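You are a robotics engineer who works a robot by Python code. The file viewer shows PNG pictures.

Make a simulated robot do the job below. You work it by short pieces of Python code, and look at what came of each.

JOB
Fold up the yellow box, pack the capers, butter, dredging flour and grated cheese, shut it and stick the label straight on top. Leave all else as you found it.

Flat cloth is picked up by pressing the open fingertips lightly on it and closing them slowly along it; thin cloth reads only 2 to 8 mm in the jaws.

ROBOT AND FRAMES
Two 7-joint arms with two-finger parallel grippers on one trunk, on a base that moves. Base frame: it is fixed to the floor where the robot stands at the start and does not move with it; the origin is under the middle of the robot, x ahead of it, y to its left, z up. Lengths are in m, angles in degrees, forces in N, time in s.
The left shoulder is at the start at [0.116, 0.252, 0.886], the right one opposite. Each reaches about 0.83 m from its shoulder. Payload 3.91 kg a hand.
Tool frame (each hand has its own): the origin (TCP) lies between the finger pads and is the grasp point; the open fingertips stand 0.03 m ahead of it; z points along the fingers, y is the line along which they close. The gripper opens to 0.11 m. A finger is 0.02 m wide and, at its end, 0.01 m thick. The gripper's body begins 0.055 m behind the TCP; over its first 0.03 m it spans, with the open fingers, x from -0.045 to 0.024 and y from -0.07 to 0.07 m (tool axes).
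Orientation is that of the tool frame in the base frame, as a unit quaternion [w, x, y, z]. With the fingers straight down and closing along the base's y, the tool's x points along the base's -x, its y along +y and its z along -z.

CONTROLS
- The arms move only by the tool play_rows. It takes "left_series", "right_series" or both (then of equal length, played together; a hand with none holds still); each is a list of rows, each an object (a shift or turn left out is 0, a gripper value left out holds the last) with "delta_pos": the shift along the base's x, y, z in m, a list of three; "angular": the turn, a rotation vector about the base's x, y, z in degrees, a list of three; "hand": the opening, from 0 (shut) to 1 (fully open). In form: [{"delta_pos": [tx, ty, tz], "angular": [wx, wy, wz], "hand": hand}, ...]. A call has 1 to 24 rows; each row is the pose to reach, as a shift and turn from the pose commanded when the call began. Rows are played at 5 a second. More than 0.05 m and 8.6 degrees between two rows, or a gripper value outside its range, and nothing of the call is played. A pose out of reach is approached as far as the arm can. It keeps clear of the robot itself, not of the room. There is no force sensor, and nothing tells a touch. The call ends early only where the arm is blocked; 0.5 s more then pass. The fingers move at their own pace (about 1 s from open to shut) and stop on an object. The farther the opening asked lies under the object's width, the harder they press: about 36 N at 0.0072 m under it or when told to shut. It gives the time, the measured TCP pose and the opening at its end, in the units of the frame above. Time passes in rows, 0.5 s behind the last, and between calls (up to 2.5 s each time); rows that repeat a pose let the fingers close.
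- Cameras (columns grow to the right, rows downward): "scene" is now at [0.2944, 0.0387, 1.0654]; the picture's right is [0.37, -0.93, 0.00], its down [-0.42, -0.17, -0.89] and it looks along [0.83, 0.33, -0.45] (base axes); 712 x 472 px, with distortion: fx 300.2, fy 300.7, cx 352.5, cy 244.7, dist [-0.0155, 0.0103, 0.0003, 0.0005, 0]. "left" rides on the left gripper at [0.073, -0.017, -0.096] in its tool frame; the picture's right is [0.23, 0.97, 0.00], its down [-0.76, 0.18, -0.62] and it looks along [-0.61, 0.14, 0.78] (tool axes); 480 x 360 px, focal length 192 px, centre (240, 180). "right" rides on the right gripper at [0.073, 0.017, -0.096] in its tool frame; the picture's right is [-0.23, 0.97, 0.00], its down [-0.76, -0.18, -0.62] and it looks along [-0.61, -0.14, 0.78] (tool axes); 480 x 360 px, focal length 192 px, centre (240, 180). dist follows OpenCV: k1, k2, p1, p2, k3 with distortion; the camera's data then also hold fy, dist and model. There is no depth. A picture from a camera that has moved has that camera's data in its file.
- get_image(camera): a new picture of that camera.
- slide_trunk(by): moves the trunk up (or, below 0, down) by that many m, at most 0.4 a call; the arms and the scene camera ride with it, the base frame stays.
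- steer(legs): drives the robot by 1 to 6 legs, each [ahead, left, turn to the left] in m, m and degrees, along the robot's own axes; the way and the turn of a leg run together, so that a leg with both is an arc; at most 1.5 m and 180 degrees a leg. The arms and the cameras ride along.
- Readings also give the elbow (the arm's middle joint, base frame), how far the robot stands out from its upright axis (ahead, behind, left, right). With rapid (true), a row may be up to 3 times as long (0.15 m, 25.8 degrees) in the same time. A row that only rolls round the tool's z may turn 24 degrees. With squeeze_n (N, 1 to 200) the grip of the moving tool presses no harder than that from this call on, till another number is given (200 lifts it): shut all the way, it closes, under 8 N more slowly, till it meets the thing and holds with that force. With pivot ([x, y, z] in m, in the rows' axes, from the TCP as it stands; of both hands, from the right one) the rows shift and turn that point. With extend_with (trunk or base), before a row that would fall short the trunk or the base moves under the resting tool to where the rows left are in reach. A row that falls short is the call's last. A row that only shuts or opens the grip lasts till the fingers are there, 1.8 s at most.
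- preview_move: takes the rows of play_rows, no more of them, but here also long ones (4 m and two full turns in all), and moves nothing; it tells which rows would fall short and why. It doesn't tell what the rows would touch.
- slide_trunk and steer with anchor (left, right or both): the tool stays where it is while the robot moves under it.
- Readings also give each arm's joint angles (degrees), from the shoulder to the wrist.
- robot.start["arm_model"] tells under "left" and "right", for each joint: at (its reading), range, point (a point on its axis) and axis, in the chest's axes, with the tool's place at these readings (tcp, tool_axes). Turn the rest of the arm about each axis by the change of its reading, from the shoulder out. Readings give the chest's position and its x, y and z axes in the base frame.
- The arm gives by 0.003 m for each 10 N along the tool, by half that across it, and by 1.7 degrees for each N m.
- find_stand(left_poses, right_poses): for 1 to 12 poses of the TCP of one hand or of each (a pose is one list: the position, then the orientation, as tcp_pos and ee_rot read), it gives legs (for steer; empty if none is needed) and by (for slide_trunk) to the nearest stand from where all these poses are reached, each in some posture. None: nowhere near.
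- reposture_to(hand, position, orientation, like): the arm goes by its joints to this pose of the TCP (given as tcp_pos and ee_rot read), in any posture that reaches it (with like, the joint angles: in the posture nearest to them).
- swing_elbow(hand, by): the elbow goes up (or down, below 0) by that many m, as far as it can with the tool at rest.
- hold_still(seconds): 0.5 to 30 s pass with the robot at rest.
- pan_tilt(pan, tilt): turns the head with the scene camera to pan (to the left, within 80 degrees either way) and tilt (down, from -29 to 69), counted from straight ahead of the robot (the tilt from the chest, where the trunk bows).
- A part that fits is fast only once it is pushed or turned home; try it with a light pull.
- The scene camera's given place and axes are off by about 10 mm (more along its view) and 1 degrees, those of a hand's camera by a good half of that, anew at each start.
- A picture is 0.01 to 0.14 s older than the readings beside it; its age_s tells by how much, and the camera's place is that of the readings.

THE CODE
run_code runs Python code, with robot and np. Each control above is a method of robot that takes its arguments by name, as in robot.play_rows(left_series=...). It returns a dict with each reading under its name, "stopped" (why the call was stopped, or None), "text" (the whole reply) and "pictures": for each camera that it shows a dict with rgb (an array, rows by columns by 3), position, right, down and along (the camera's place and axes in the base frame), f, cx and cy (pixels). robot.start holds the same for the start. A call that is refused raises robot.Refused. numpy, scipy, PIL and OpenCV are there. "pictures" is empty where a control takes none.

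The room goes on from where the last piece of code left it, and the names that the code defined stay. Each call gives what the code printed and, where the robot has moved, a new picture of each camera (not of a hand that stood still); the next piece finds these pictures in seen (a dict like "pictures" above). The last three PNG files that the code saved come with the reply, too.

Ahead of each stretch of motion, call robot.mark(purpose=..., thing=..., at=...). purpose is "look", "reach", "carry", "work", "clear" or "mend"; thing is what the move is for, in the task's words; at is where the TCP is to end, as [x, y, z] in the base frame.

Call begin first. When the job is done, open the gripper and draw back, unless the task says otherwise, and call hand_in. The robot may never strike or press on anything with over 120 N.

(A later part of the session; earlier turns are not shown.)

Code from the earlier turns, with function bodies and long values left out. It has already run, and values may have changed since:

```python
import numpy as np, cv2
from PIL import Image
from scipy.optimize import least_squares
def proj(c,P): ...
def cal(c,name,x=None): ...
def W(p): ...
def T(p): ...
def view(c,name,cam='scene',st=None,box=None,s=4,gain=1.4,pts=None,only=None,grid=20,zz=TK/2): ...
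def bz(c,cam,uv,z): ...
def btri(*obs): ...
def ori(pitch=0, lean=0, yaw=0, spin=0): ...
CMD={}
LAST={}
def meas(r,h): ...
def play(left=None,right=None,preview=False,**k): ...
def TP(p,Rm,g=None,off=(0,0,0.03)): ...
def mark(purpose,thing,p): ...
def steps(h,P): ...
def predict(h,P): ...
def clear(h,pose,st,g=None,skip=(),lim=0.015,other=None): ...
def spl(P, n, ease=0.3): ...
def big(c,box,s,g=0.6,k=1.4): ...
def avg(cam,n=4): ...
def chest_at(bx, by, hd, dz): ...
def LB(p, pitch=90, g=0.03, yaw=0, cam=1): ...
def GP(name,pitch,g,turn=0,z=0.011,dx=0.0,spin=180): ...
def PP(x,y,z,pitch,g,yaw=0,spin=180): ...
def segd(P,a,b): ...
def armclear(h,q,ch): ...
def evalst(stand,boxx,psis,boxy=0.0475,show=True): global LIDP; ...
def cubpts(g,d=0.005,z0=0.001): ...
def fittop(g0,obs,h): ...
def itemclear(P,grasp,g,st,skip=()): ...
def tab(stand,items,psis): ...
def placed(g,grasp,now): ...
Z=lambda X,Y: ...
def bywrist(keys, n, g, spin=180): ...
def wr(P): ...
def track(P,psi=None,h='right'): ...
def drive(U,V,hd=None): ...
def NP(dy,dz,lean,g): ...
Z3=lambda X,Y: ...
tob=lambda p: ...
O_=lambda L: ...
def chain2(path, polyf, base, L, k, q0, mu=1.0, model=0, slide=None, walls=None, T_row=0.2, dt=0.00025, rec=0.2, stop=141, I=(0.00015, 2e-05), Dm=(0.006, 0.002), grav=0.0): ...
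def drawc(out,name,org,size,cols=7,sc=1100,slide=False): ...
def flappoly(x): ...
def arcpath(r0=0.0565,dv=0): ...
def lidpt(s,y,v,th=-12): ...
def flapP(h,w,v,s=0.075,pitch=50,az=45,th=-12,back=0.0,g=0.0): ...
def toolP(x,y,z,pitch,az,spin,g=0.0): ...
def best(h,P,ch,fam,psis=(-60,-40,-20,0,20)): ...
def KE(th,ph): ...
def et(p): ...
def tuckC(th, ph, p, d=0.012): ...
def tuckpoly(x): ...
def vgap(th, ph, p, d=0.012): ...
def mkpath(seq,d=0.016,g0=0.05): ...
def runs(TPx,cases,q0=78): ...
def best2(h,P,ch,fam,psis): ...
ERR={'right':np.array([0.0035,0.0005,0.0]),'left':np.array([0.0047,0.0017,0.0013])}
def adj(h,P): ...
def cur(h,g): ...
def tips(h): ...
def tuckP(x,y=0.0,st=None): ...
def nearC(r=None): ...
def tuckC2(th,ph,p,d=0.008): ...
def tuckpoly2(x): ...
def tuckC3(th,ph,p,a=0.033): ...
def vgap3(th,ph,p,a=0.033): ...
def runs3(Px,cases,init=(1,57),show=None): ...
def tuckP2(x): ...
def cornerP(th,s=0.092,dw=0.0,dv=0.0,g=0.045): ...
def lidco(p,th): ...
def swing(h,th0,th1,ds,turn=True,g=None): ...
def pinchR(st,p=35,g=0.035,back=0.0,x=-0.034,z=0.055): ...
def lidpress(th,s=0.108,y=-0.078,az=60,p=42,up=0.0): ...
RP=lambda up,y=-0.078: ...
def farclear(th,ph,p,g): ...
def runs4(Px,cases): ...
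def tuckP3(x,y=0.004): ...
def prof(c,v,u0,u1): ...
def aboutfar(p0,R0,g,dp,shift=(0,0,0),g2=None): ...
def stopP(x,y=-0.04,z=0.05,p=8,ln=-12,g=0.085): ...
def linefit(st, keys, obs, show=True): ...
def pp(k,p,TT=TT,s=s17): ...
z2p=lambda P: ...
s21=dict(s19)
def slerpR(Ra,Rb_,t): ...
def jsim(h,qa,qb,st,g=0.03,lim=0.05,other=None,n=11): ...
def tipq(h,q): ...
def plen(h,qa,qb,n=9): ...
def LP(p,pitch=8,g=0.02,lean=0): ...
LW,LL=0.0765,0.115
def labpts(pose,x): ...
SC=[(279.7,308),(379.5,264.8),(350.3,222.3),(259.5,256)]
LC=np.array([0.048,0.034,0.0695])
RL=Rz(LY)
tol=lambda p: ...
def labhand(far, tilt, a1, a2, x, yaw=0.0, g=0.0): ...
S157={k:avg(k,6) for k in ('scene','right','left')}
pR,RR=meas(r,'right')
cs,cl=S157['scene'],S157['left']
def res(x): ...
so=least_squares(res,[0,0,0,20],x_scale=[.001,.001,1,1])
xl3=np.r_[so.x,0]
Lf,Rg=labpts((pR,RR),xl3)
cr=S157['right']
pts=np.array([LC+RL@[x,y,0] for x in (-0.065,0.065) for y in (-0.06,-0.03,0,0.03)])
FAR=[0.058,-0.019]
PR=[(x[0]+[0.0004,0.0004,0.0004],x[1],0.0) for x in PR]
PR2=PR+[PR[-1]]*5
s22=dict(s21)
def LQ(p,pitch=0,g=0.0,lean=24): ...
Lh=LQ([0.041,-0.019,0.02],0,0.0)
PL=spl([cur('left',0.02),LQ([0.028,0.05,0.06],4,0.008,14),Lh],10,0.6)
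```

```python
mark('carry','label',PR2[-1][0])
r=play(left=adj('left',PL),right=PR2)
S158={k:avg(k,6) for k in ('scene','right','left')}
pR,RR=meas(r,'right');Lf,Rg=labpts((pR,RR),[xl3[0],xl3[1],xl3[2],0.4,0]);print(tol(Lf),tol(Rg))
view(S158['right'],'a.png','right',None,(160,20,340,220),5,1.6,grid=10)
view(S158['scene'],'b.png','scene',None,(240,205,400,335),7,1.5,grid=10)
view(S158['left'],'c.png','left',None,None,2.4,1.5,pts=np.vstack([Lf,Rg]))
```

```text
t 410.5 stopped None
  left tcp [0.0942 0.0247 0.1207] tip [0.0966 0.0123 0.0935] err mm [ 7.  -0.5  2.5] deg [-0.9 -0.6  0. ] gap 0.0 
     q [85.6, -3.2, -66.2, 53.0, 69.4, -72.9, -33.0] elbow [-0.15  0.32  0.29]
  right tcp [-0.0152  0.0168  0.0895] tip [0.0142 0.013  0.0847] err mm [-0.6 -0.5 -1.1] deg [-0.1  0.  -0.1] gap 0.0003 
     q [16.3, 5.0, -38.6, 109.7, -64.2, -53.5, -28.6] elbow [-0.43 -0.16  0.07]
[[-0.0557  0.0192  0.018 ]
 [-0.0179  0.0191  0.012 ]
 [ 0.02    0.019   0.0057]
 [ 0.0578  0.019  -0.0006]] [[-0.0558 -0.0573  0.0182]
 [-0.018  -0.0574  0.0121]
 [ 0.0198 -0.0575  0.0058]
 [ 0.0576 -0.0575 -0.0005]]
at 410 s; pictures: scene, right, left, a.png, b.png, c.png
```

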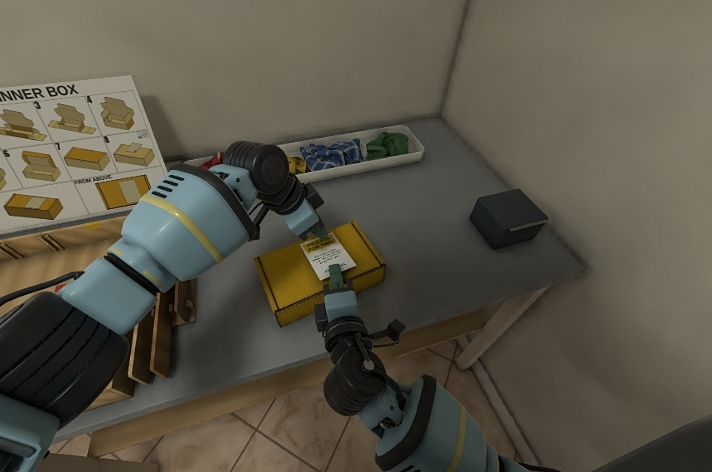

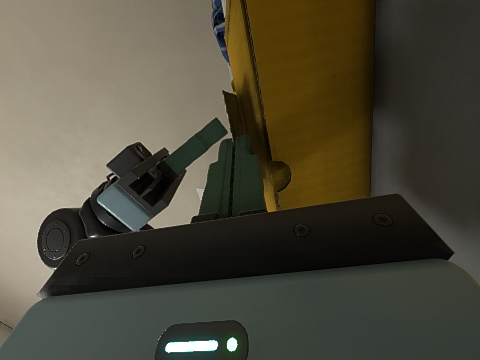

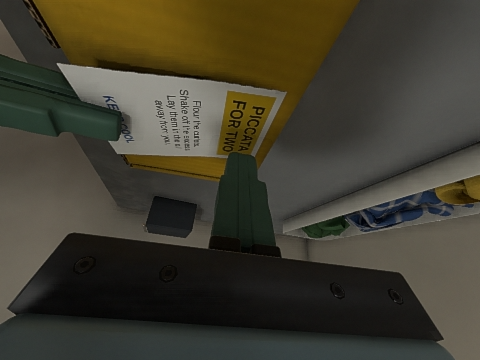

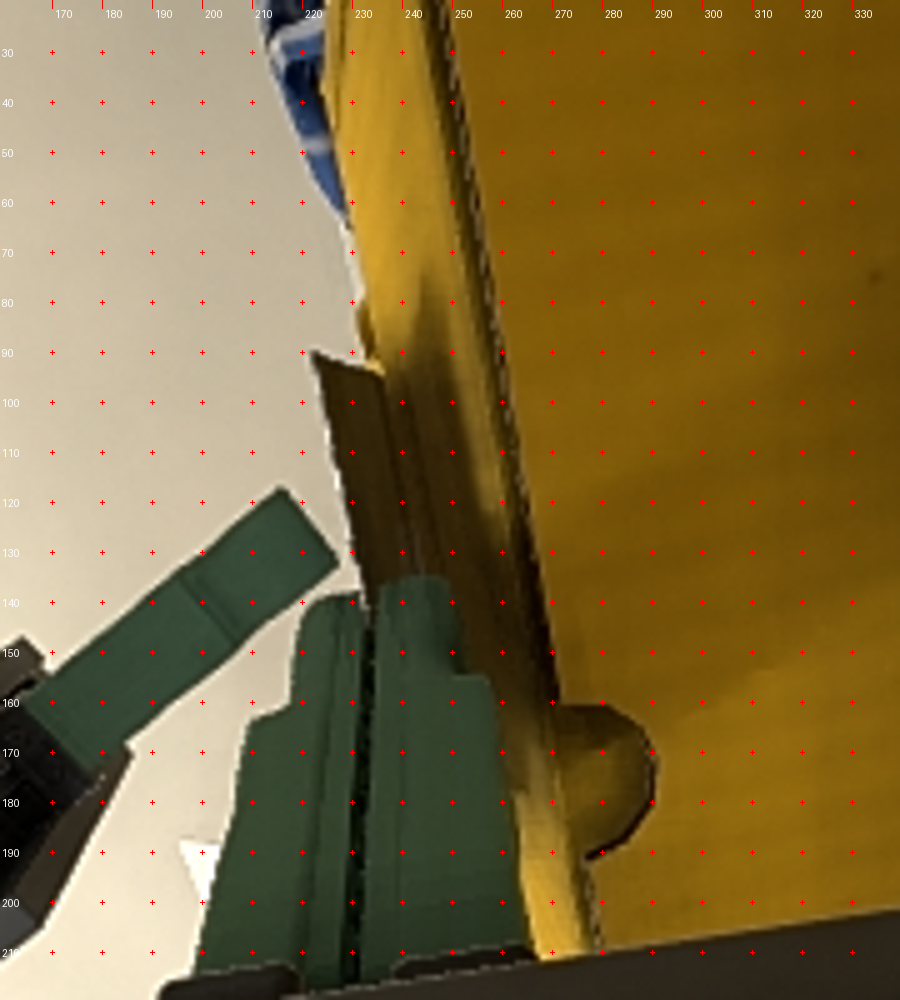

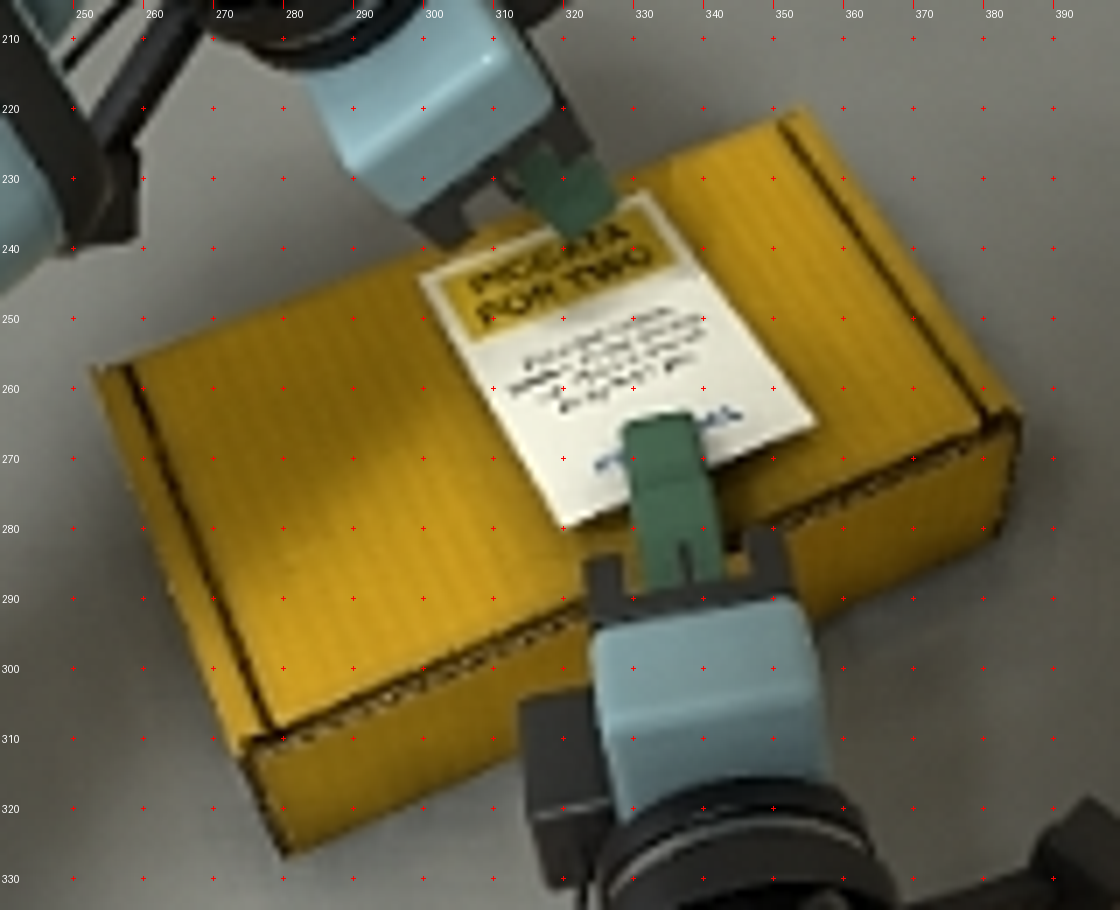

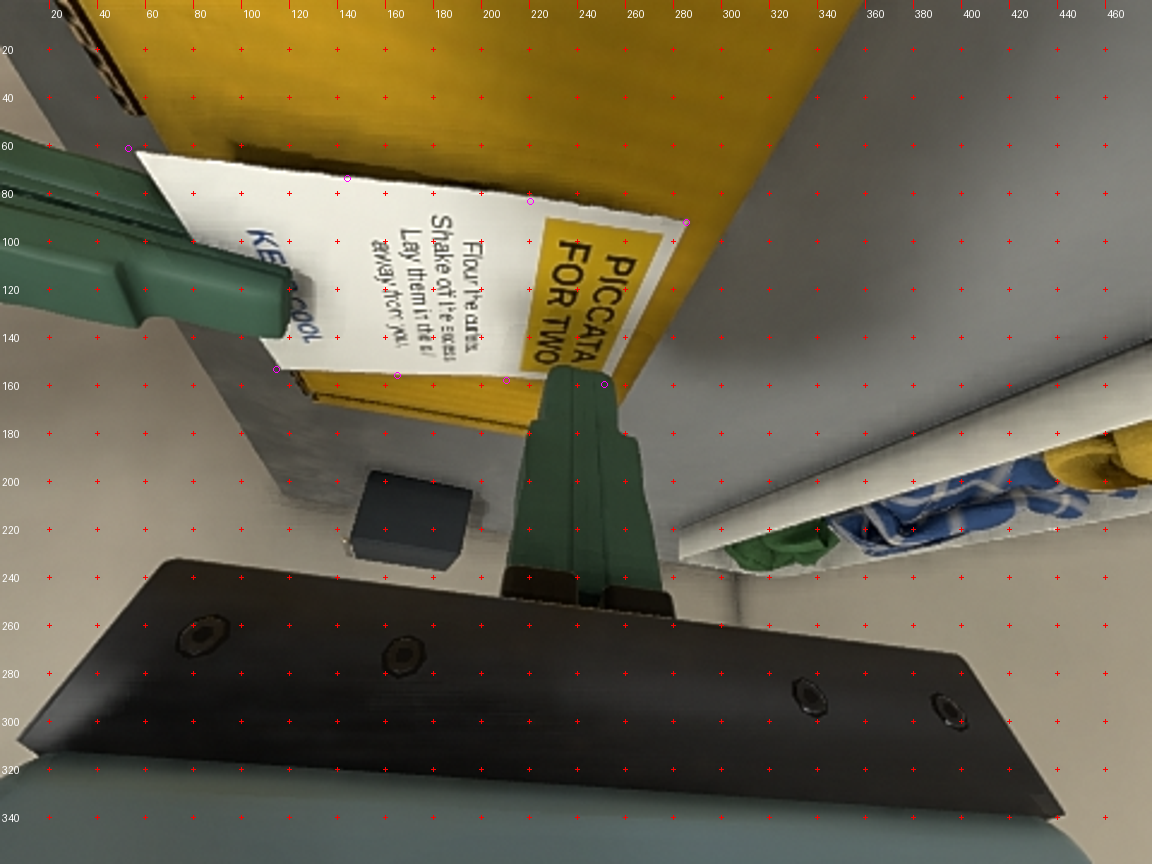

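```python
ERR['left']=np.array([0.0062,-0.0003,0.0025])
def lowL(r=None):
    p_,R_=meas(r or LAST['r'],'left');return tol(p_+R_@[0.008 if R_[2,0]<0 else -0.008,0,0.03])[0]
print(lowL())
P=[LQ([0.040,-0.019,z]) for z in (0.011,0.004,0.0,-0.002)]
mark('work','label',P[-1][0])
r=play(left=adj('left',P));print(lowL())
S159={k:avg(k,5) for k in ('scene','right','left')}
view(S159['right'],'a.png','right',None,(160,20,340,220),5,1.6,grid=10)
view(S159['left'],'c.png','left',None,(20,0,380,240),3.2,1.5)
```

```text
[ 0.0441 -0.0225  0.0206]
t 411.4 stopped None
  left tcp [0.0906 0.0297 0.1014] tip [0.0932 0.0172 0.0742] err mm [6.9 2.3 5.7] deg [-0.9 -0.9  0.2] gap 0.0 
     q [83.6, -2.5, -66.7, 53.6, 68.4, -71.2, -33.4] elbow [-0.15  0.32  0.28]
  right tcp [-0.0151  0.017   0.0896] tip [0.0143 0.0131 0.0848] err mm [-0.6 -0.3 -1. ] deg [-0.   0.  -0.2] gap 0.0003 
     q [16.4, 5.0, -38.6, 109.7, -64.2, -53.4, -28.6] elbow [-0.43 -0.16  0.07]
[ 0.0416 -0.0171  0.0013]
at 411 s; pictures: scene, left, a.png, c.png
```

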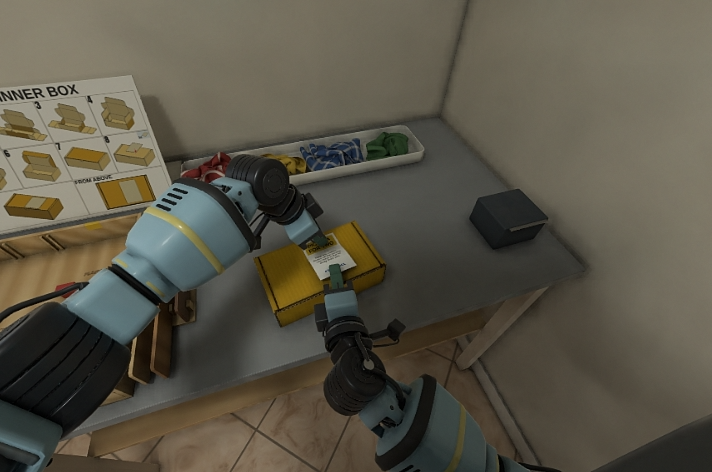

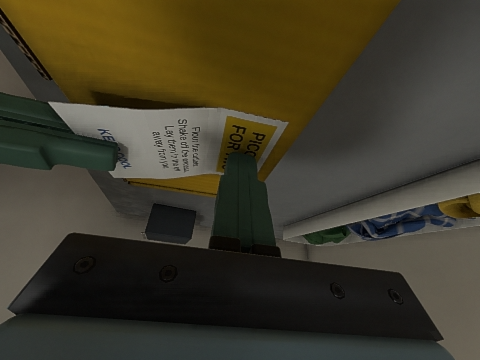

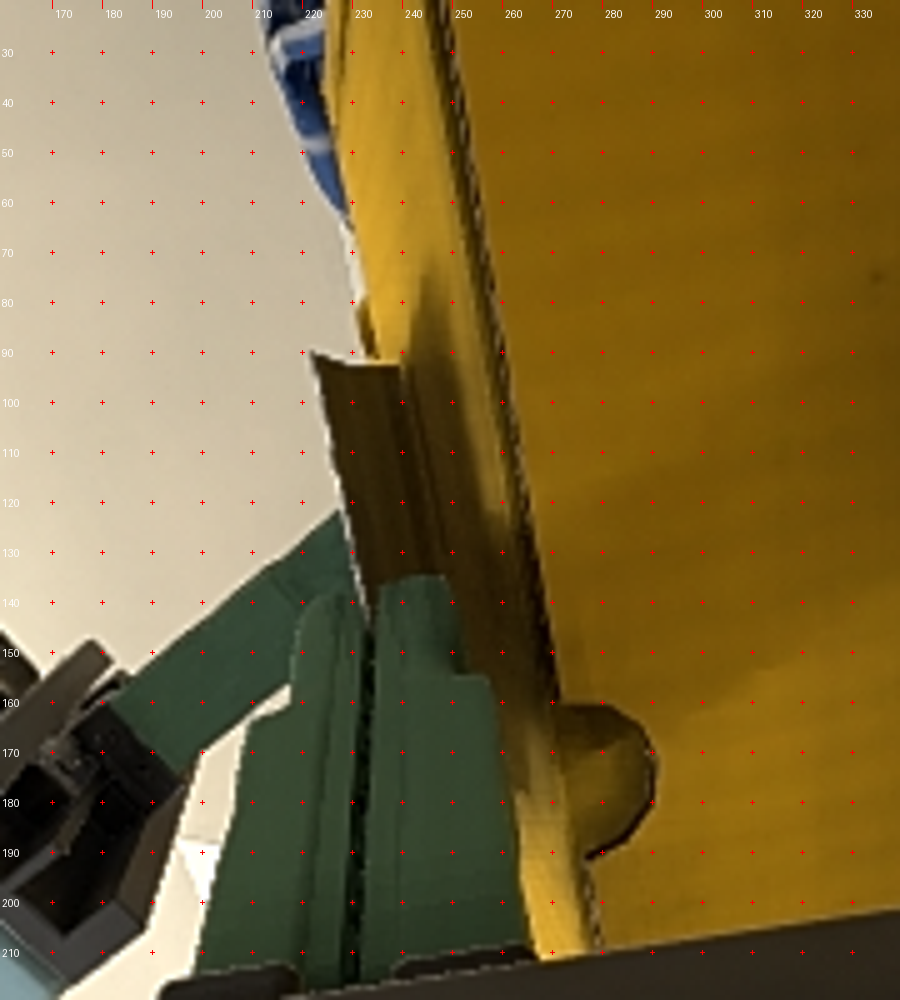

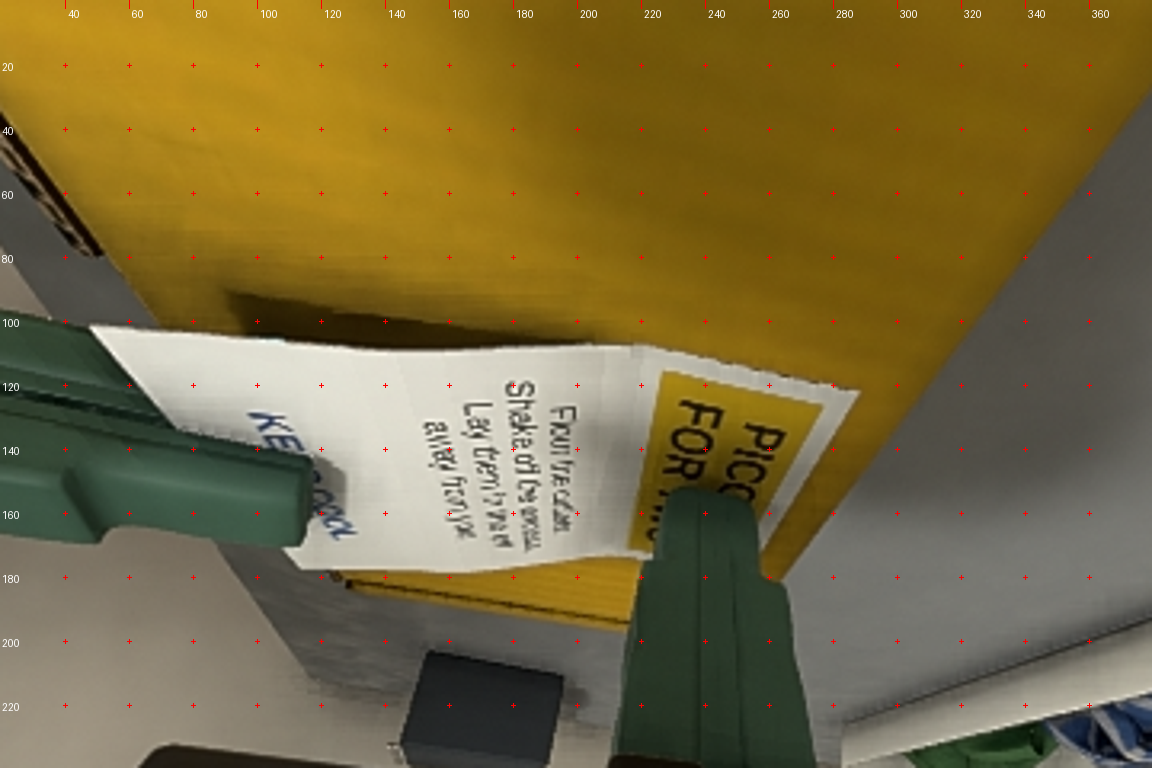

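```python
c4=(CMD['right'][0],CMD['right'][1],0.0)
P=[(c4[0]+[0,0,0.002],c4[1],0.008),(c4[0]+[0,0,0.003],c4[1],0.009)]
for d,gp in (([-0.008,0,0.003],0.009),([-0.022,0,0.004],0.010),([-0.04,-0.004,0.008],0.014),([-0.058,-0.018,0.018],0.025),([-0.068,-0.04,0.03],0.035),([-0.071,-0.055,0.037],0.04)):
    P.append((c4[0]+RL@np.array(d),c4[1],gp))
predict('right',P);print([clear('right',x,s22,lim=0.01) for x in P])
r=play(right=P,preview=True)
mark('clear','label',P[-1][0])
if 'every row' in r['text']:
    r=play(right=P);print(lowL())
    S160={k:avg(k,5) for k in ('scene','right','left')}
    view(S160['right'],'a.png','right',None,(160,20,400,240),4,1.6,grid=20)
    view(S160['left'],'c.png','left',None,(20,0,380,240),3.2,1.5)
    view(S160['scene'],'b.png','scene',None,(240,205,400,335),7,1.5,grid=10)
```

```text
right err 0.0 margin [ 75.  29. 104.  15. 100.  55. 141.] step 5.0 end [  9.  20. -39. 129. -58. -60. -31.] elbow end [-0.47 -0.24  0.09] y range -0.24 -0.16
['F:f+:5 lid:f+:-2 tuck:f+:-0', 'F:f+:6 lid:f+:-1 tuck:f+:0', 'F:f+:5 lid:f+tip:1 tuck:f+:3', 'F:f+tip:8 lid:f+tip:1 tuck:f+tip:3', '', '', '', '']
every row is in reach
t 413.5 stopped None
  left tcp [0.0901 0.0296 0.1012] tip [0.0927 0.0171 0.074 ] err mm [6.4 2.2 5.5] deg [-0.9 -0.9  0.2] gap 0.0 
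     q [83.5, -2.4, -66.7, 53.8, 68.3, -71.2, -33.3] elbow [-0.15  0.33  0.28]
  right tcp [-0.0768 -0.0504  0.1277] tip [-0.0474 -0.0542  0.1229] err mm [-1.8 -1.3  0.1] deg [0.  0.1 0.1] gap 0.0407 
     q [6.1, 16.2, -35.8, 129.5, -58.2, -56.4, -33.8] elbow [-0.49 -0.23  0.08]
[ 0.0411 -0.0171  0.0011]
at 413 s; pictures: scene, right, a.png, c.png, b.png
```

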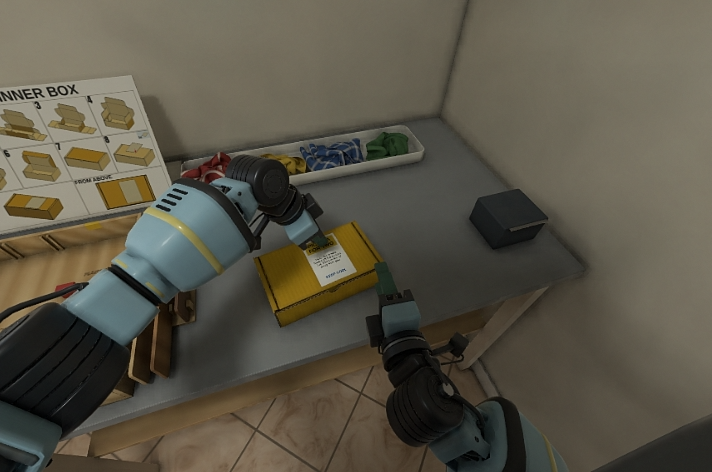

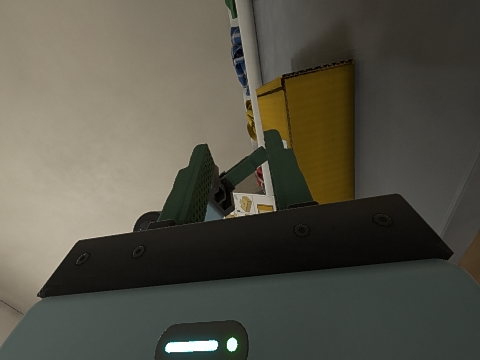

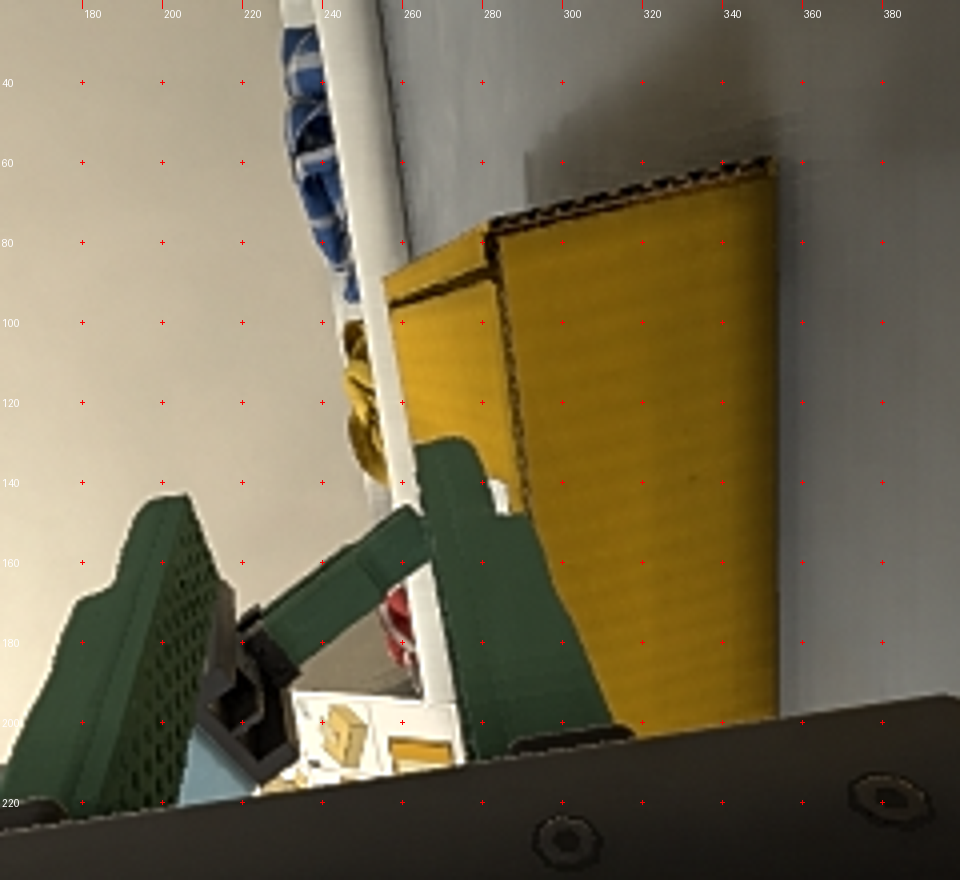

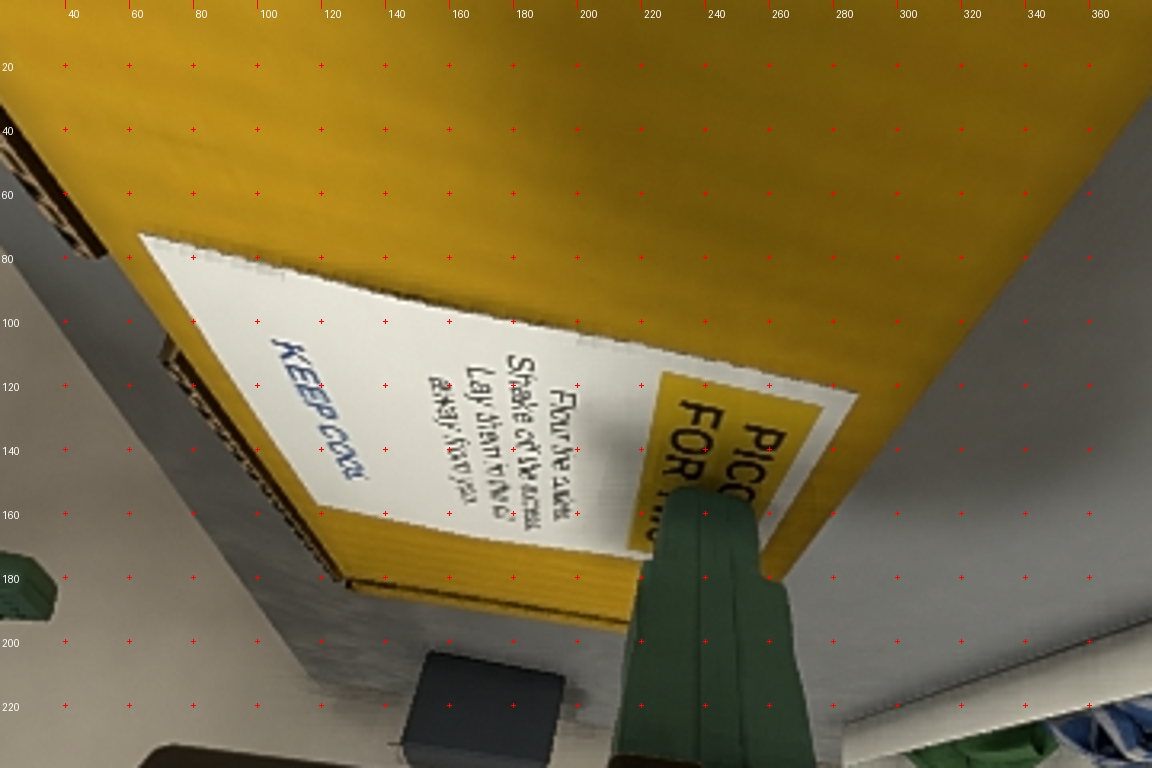

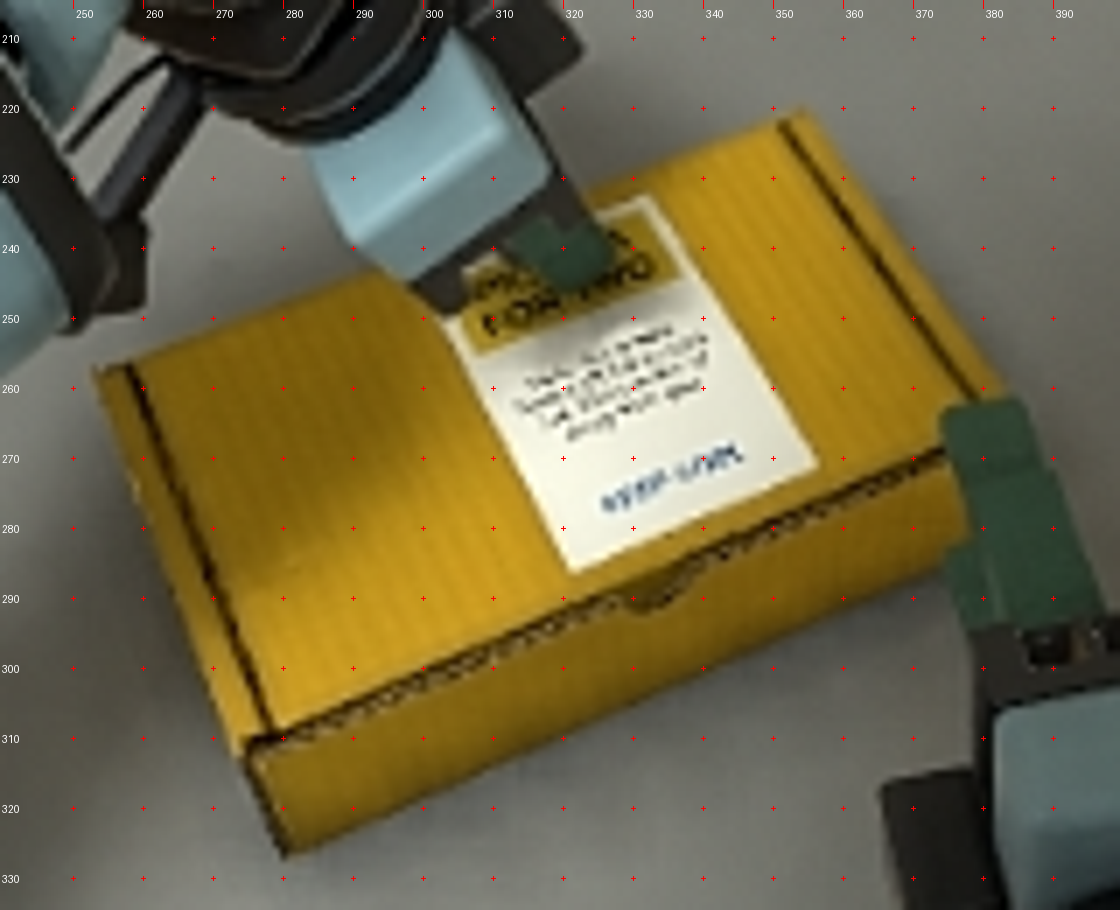

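```python
y0=-0.020
pts=[(0.040,y0,0.004),(0.03,y0,0.011),(0.01,y0,0.012),(0.0,y0,0.005),(-0.001,y0,-0.002),(-0.001,y0,-0.002),(-0.001,y0,0.004),(-0.011,y0,0.011),(-0.03,y0,0.012),(-0.039,y0,0.005),(-0.04,y0,-0.002),(-0.04,y0,-0.002)]
P=[LQ(p) for p in pts]
print([clear('left',x,s22,lim=0.0,skip=('lid','tuck'),other=cur('right',0.04)) for x in P[-3:]])
mark('work','label',P[-1][0])
r=play(left=adj('left',P));print(lowL())
S161={k:avg(k,5) for k in ('scene','right','left')}
view(S161['right'],'a.png','right',None,(160,20,400,240),4,1.6,grid=20)
view(S161['left'],'c.png','left',None,(120,0,480,240),3.2,1.5)
view(S161['scene'],'b.png','scene',None,(240,205,400,335),7,1.5,grid=10)
```

```text
['OTHER:rail:32', 'OTHER:rail:29', 'OTHER:rail:29']
t 415.9 stopped None
  left tcp [0.0095 0.0158 0.0993] tip [0.0121 0.0034 0.0721] err mm [4.5 3.3 3.6] deg [-0.7 -0.7  0.3] gap 0.0 
     q [78.9, 4.3, -71.3, 78.0, 63.0, -73.4, -15.5] elbow [-0.16  0.36  0.25]
  right tcp [-0.0763 -0.0501  0.1278] tip [-0.0469 -0.0538  0.123 ] err mm [-1.3 -0.9  0.2] deg [0.  0.1 0.1] gap 0.0407 
     q [6.2, 16.1, -35.9, 129.5, -58.3, -56.4, -33.8] elbow [-0.49 -0.22  0.08]
[-0.0407 -0.0166 -0.0008]
at 416 s; pictures: scene, left, a.png, c.png, b.png
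```

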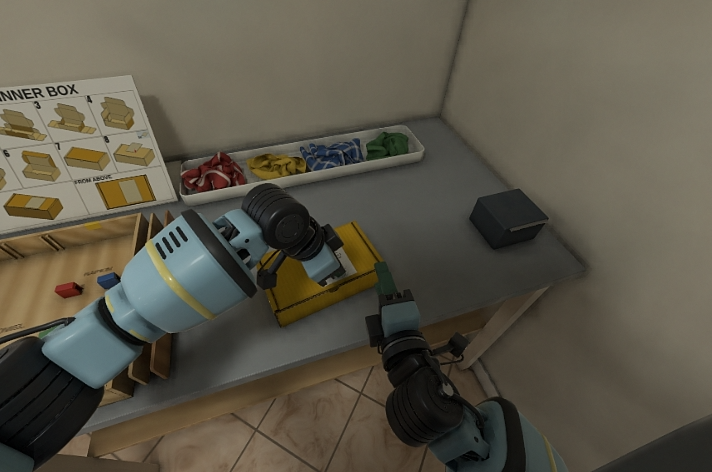

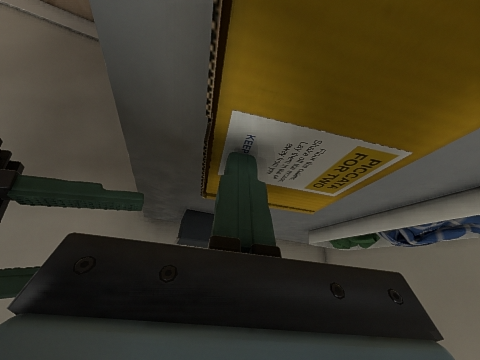

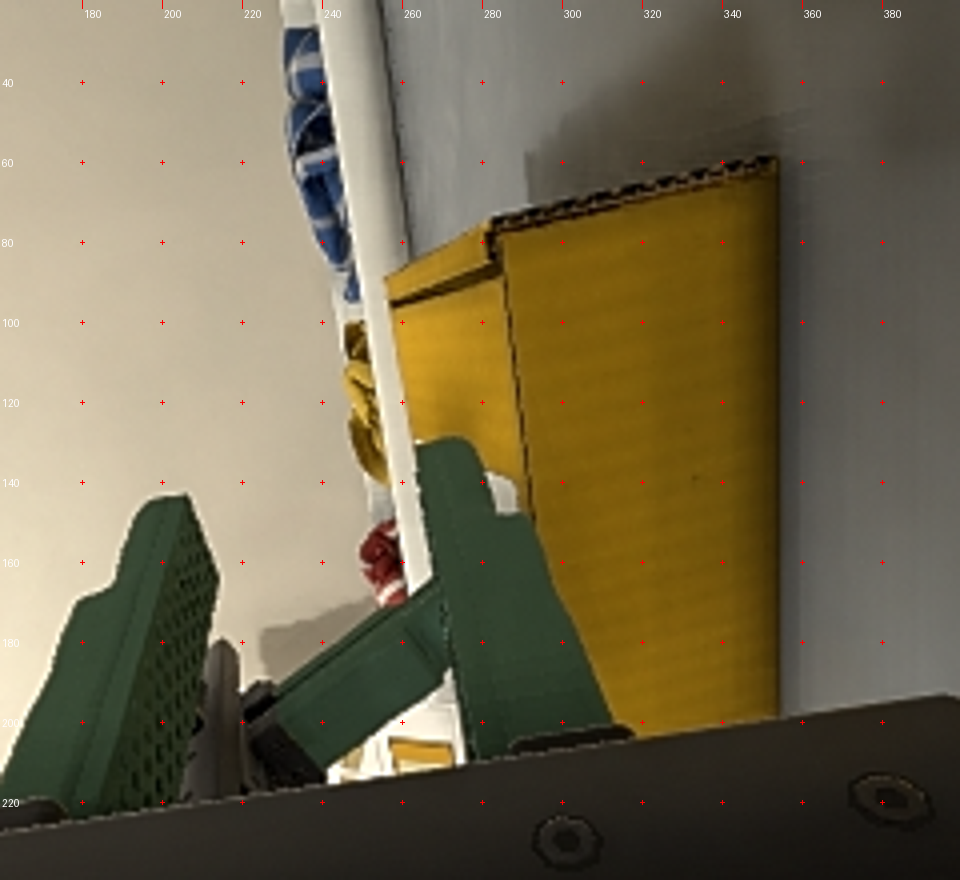

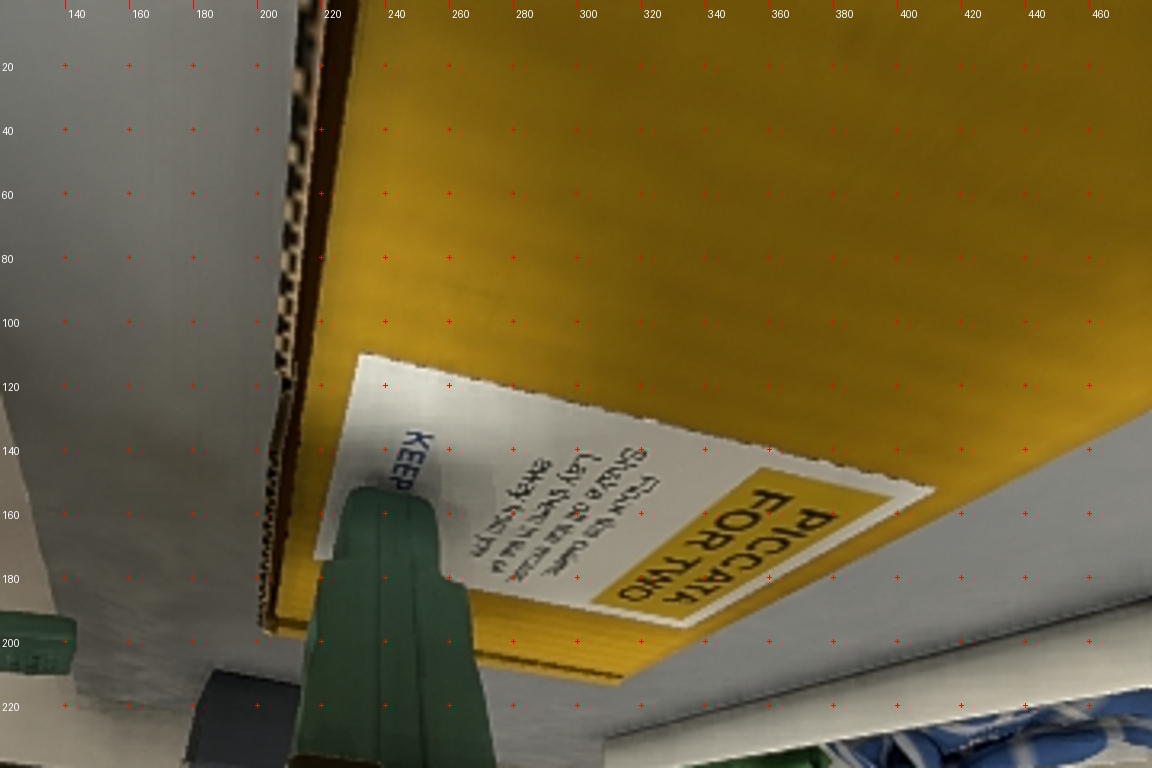

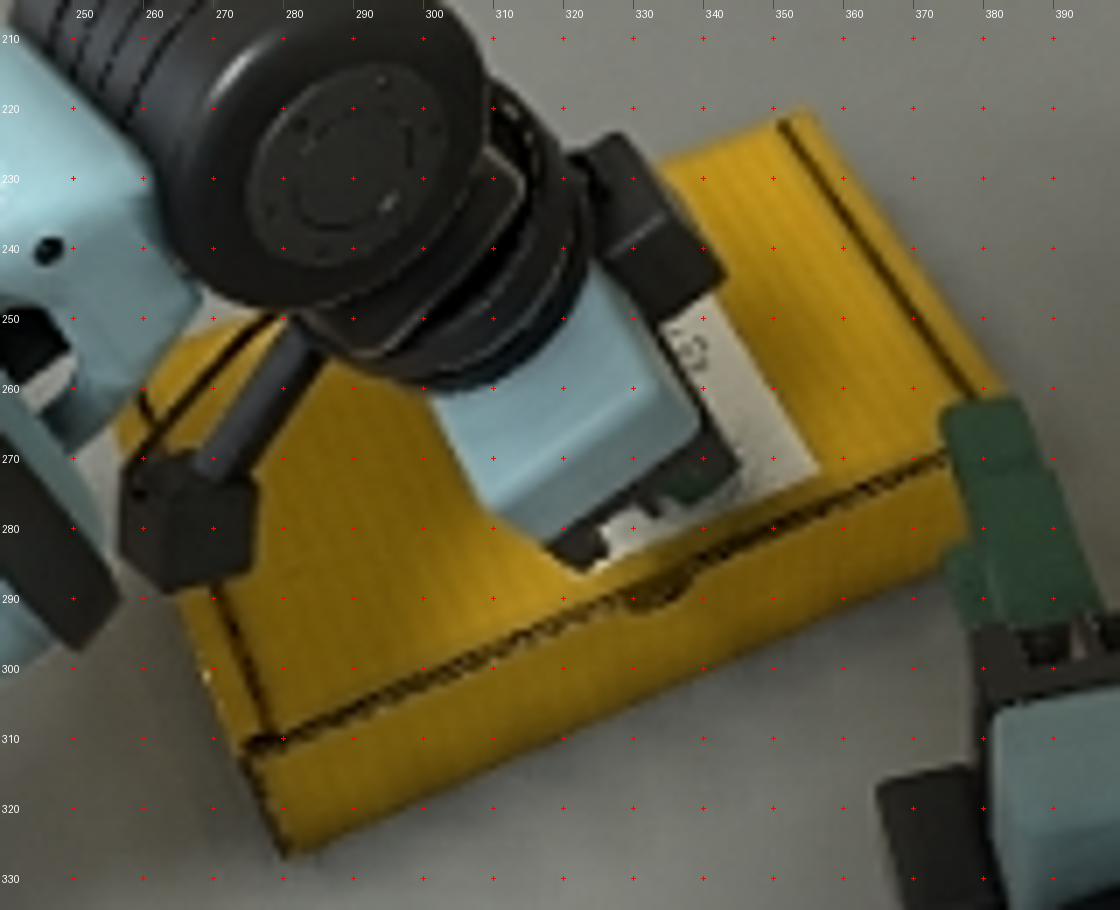

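```python
P=[LQ((-0.04,y0,-0.004))]*2
mark('work','label',P[-1][0])
r=play(left=adj('left',P));print(lowL())
c_=avg('right',3)
P=[LQ((-0.04,y0,0.003)),LQ((-0.036,y0+0.004,0.012),g=0.01),LQ((-0.028,y0+0.014,0.018),g=0.02),LQ((-0.021,y0+0.024,0.018),g=0.03)]
mark('clear','label',P[-1][0])
r=play(left=adj('left',P));print(lowL())
S162={k:avg(k,6) for k in ('scene','right','left')}
ims=[big(c,(240,60,320,160),7,0.7,1.5) for c in (S160['right'],c_,S162['right'])]
im=Image.new('RGB',(1680,700));[im.paste(x,(560*i,0)) for i,x in enumerate(ims)];im.save('a.png')
view(S162['left'],'c.png','left',None,(120,40,440,240),3.8,1.5)
```

```text
t 416.4 stopped None
  left tcp [0.0099 0.0148 0.0963] tip [0.0124 0.0024 0.0691] err mm [4.8 2.3 2.6] deg [-0.9 -0.7  0.1] gap 0.0 
     q [78.8, 4.3, -71.4, 77.8, 62.9, -73.2, -15.6] elbow [-0.16  0.36  0.24]
  right tcp [-0.0764 -0.0501  0.1277] tip [-0.047  -0.0539  0.1229] err mm [-1.5 -1.   0.1] deg [0.  0.1 0.1] gap 0.0407 
     q [6.2, 16.1, -35.9, 129.5, -58.3, -56.4, -33.8] elbow [-0.49 -0.22  0.08]
[-0.0406 -0.0177 -0.0038]
t 417.6 stopped None
  left tcp [0.0236 0.0425 0.1172] tip [0.0262 0.0301 0.09  ] err mm [4.1 3.1 1.5] deg [-0.7 -0.9  0.2] gap 0.0299 
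     q [80.3, 7.4, -69.1, 79.3, 65.4, -75.4, -17.8] elbow [-0.16  0.38  0.25]
  right tcp [-0.0764 -0.05    0.1277] tip [-0.047  -0.0538  0.1229] err mm [-1.4 -0.9  0.1] deg [0.  0.1 0.1] gap 0.0407 
     q [6.2, 16.1, -35.9, 129.5, -58.3, -56.4, -33.8] elbow [-0.49 -0.22  0.08]
[-0.0221  0.0072  0.0171]
at 418 s; pictures: scene, left, a.png, c.png
```

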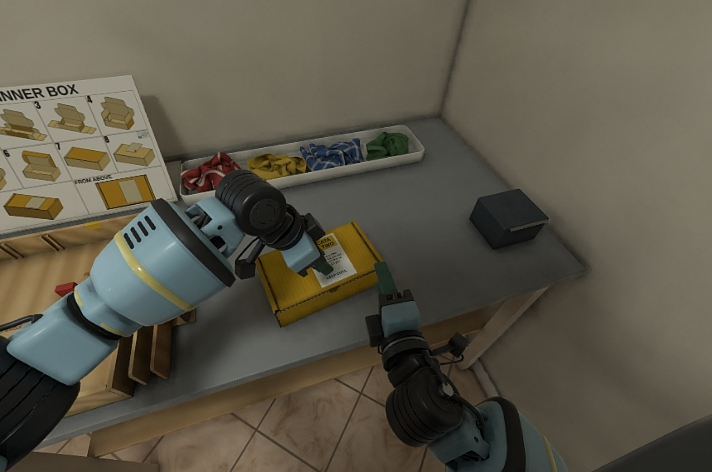

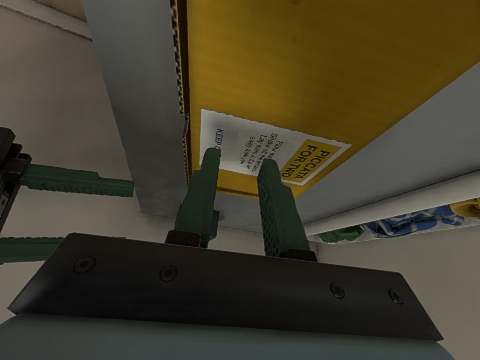

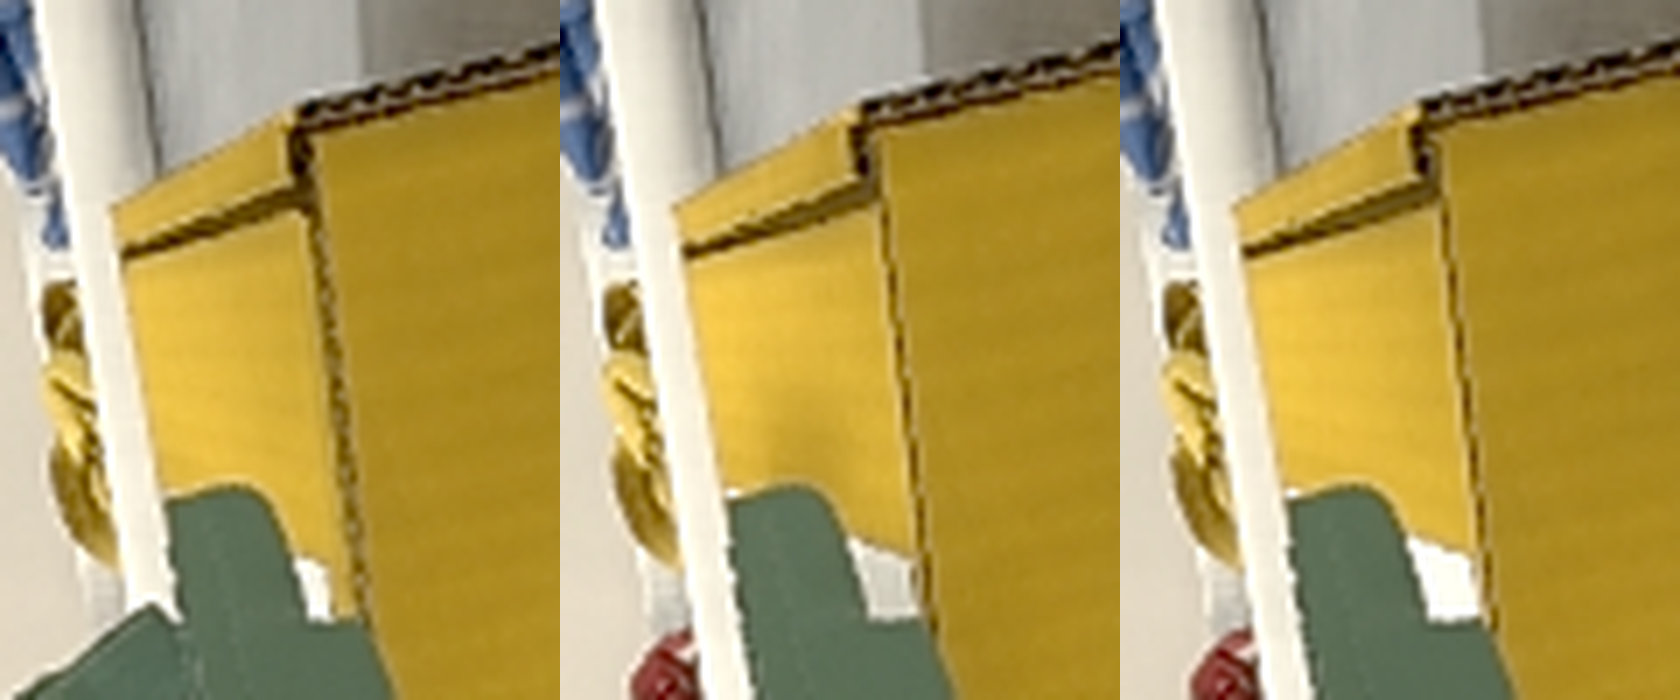

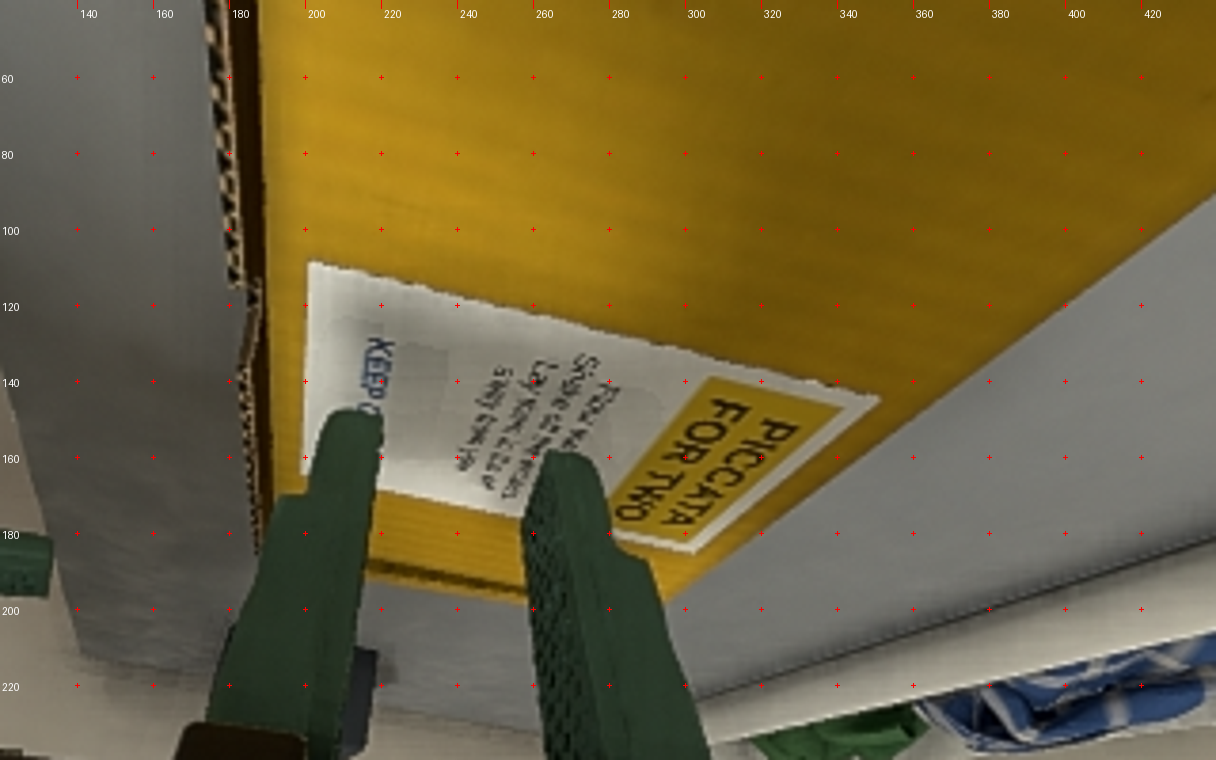

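```python
ERR['left']=np.array([0.0045,0.0026,0.002])
g=0.03
P=[LQ((-0.021,0.005,z),3.4,g) for z in (0.006,-0.002,-0.0065,-0.0065)]
mark('work','label',P[-1][0])
r=play(left=adj('left',P));print(lowL())
c_=avg('right',3);cL_=avg('left',3)
ims=[big(c,(240,60,320,160),7,0.7,1.5) for c in (S162['right'],c_)]
im=Image.new('RGB',(1120,700));[im.paste(x,(560*i,0)) for i,x in enumerate(ims)];im.save('a.png')
view(cL_,'c.png','left',None,(120,40,440,240),3.8,1.5)
```

```text
t 418.5 stopped None
  left tcp [0.0231 0.0383 0.0985] tip [0.0277 0.0262 0.0714] err mm [3.8 1.2 6.9] deg [-0.9 -1.3  0.2] gap 0.0298 
     q [79.0, 7.8, -71.9, 80.3, 60.9, -71.4, -15.2] elbow [-0.16  0.38  0.25]
  right tcp [-0.0769 -0.0499  0.1278] tip [-0.0475 -0.0537  0.123 ] err mm [-1.9 -0.8  0.2] deg [0.  0.1 0.1] gap 0.0407 
     q [6.1, 16.1, -35.9, 129.3, -58.4, -56.3, -33.6] elbow [-0.49 -0.22  0.09]
[-0.0213  0.0031 -0.0015]
at 419 s; pictures: scene, left, a.png, c.png
```

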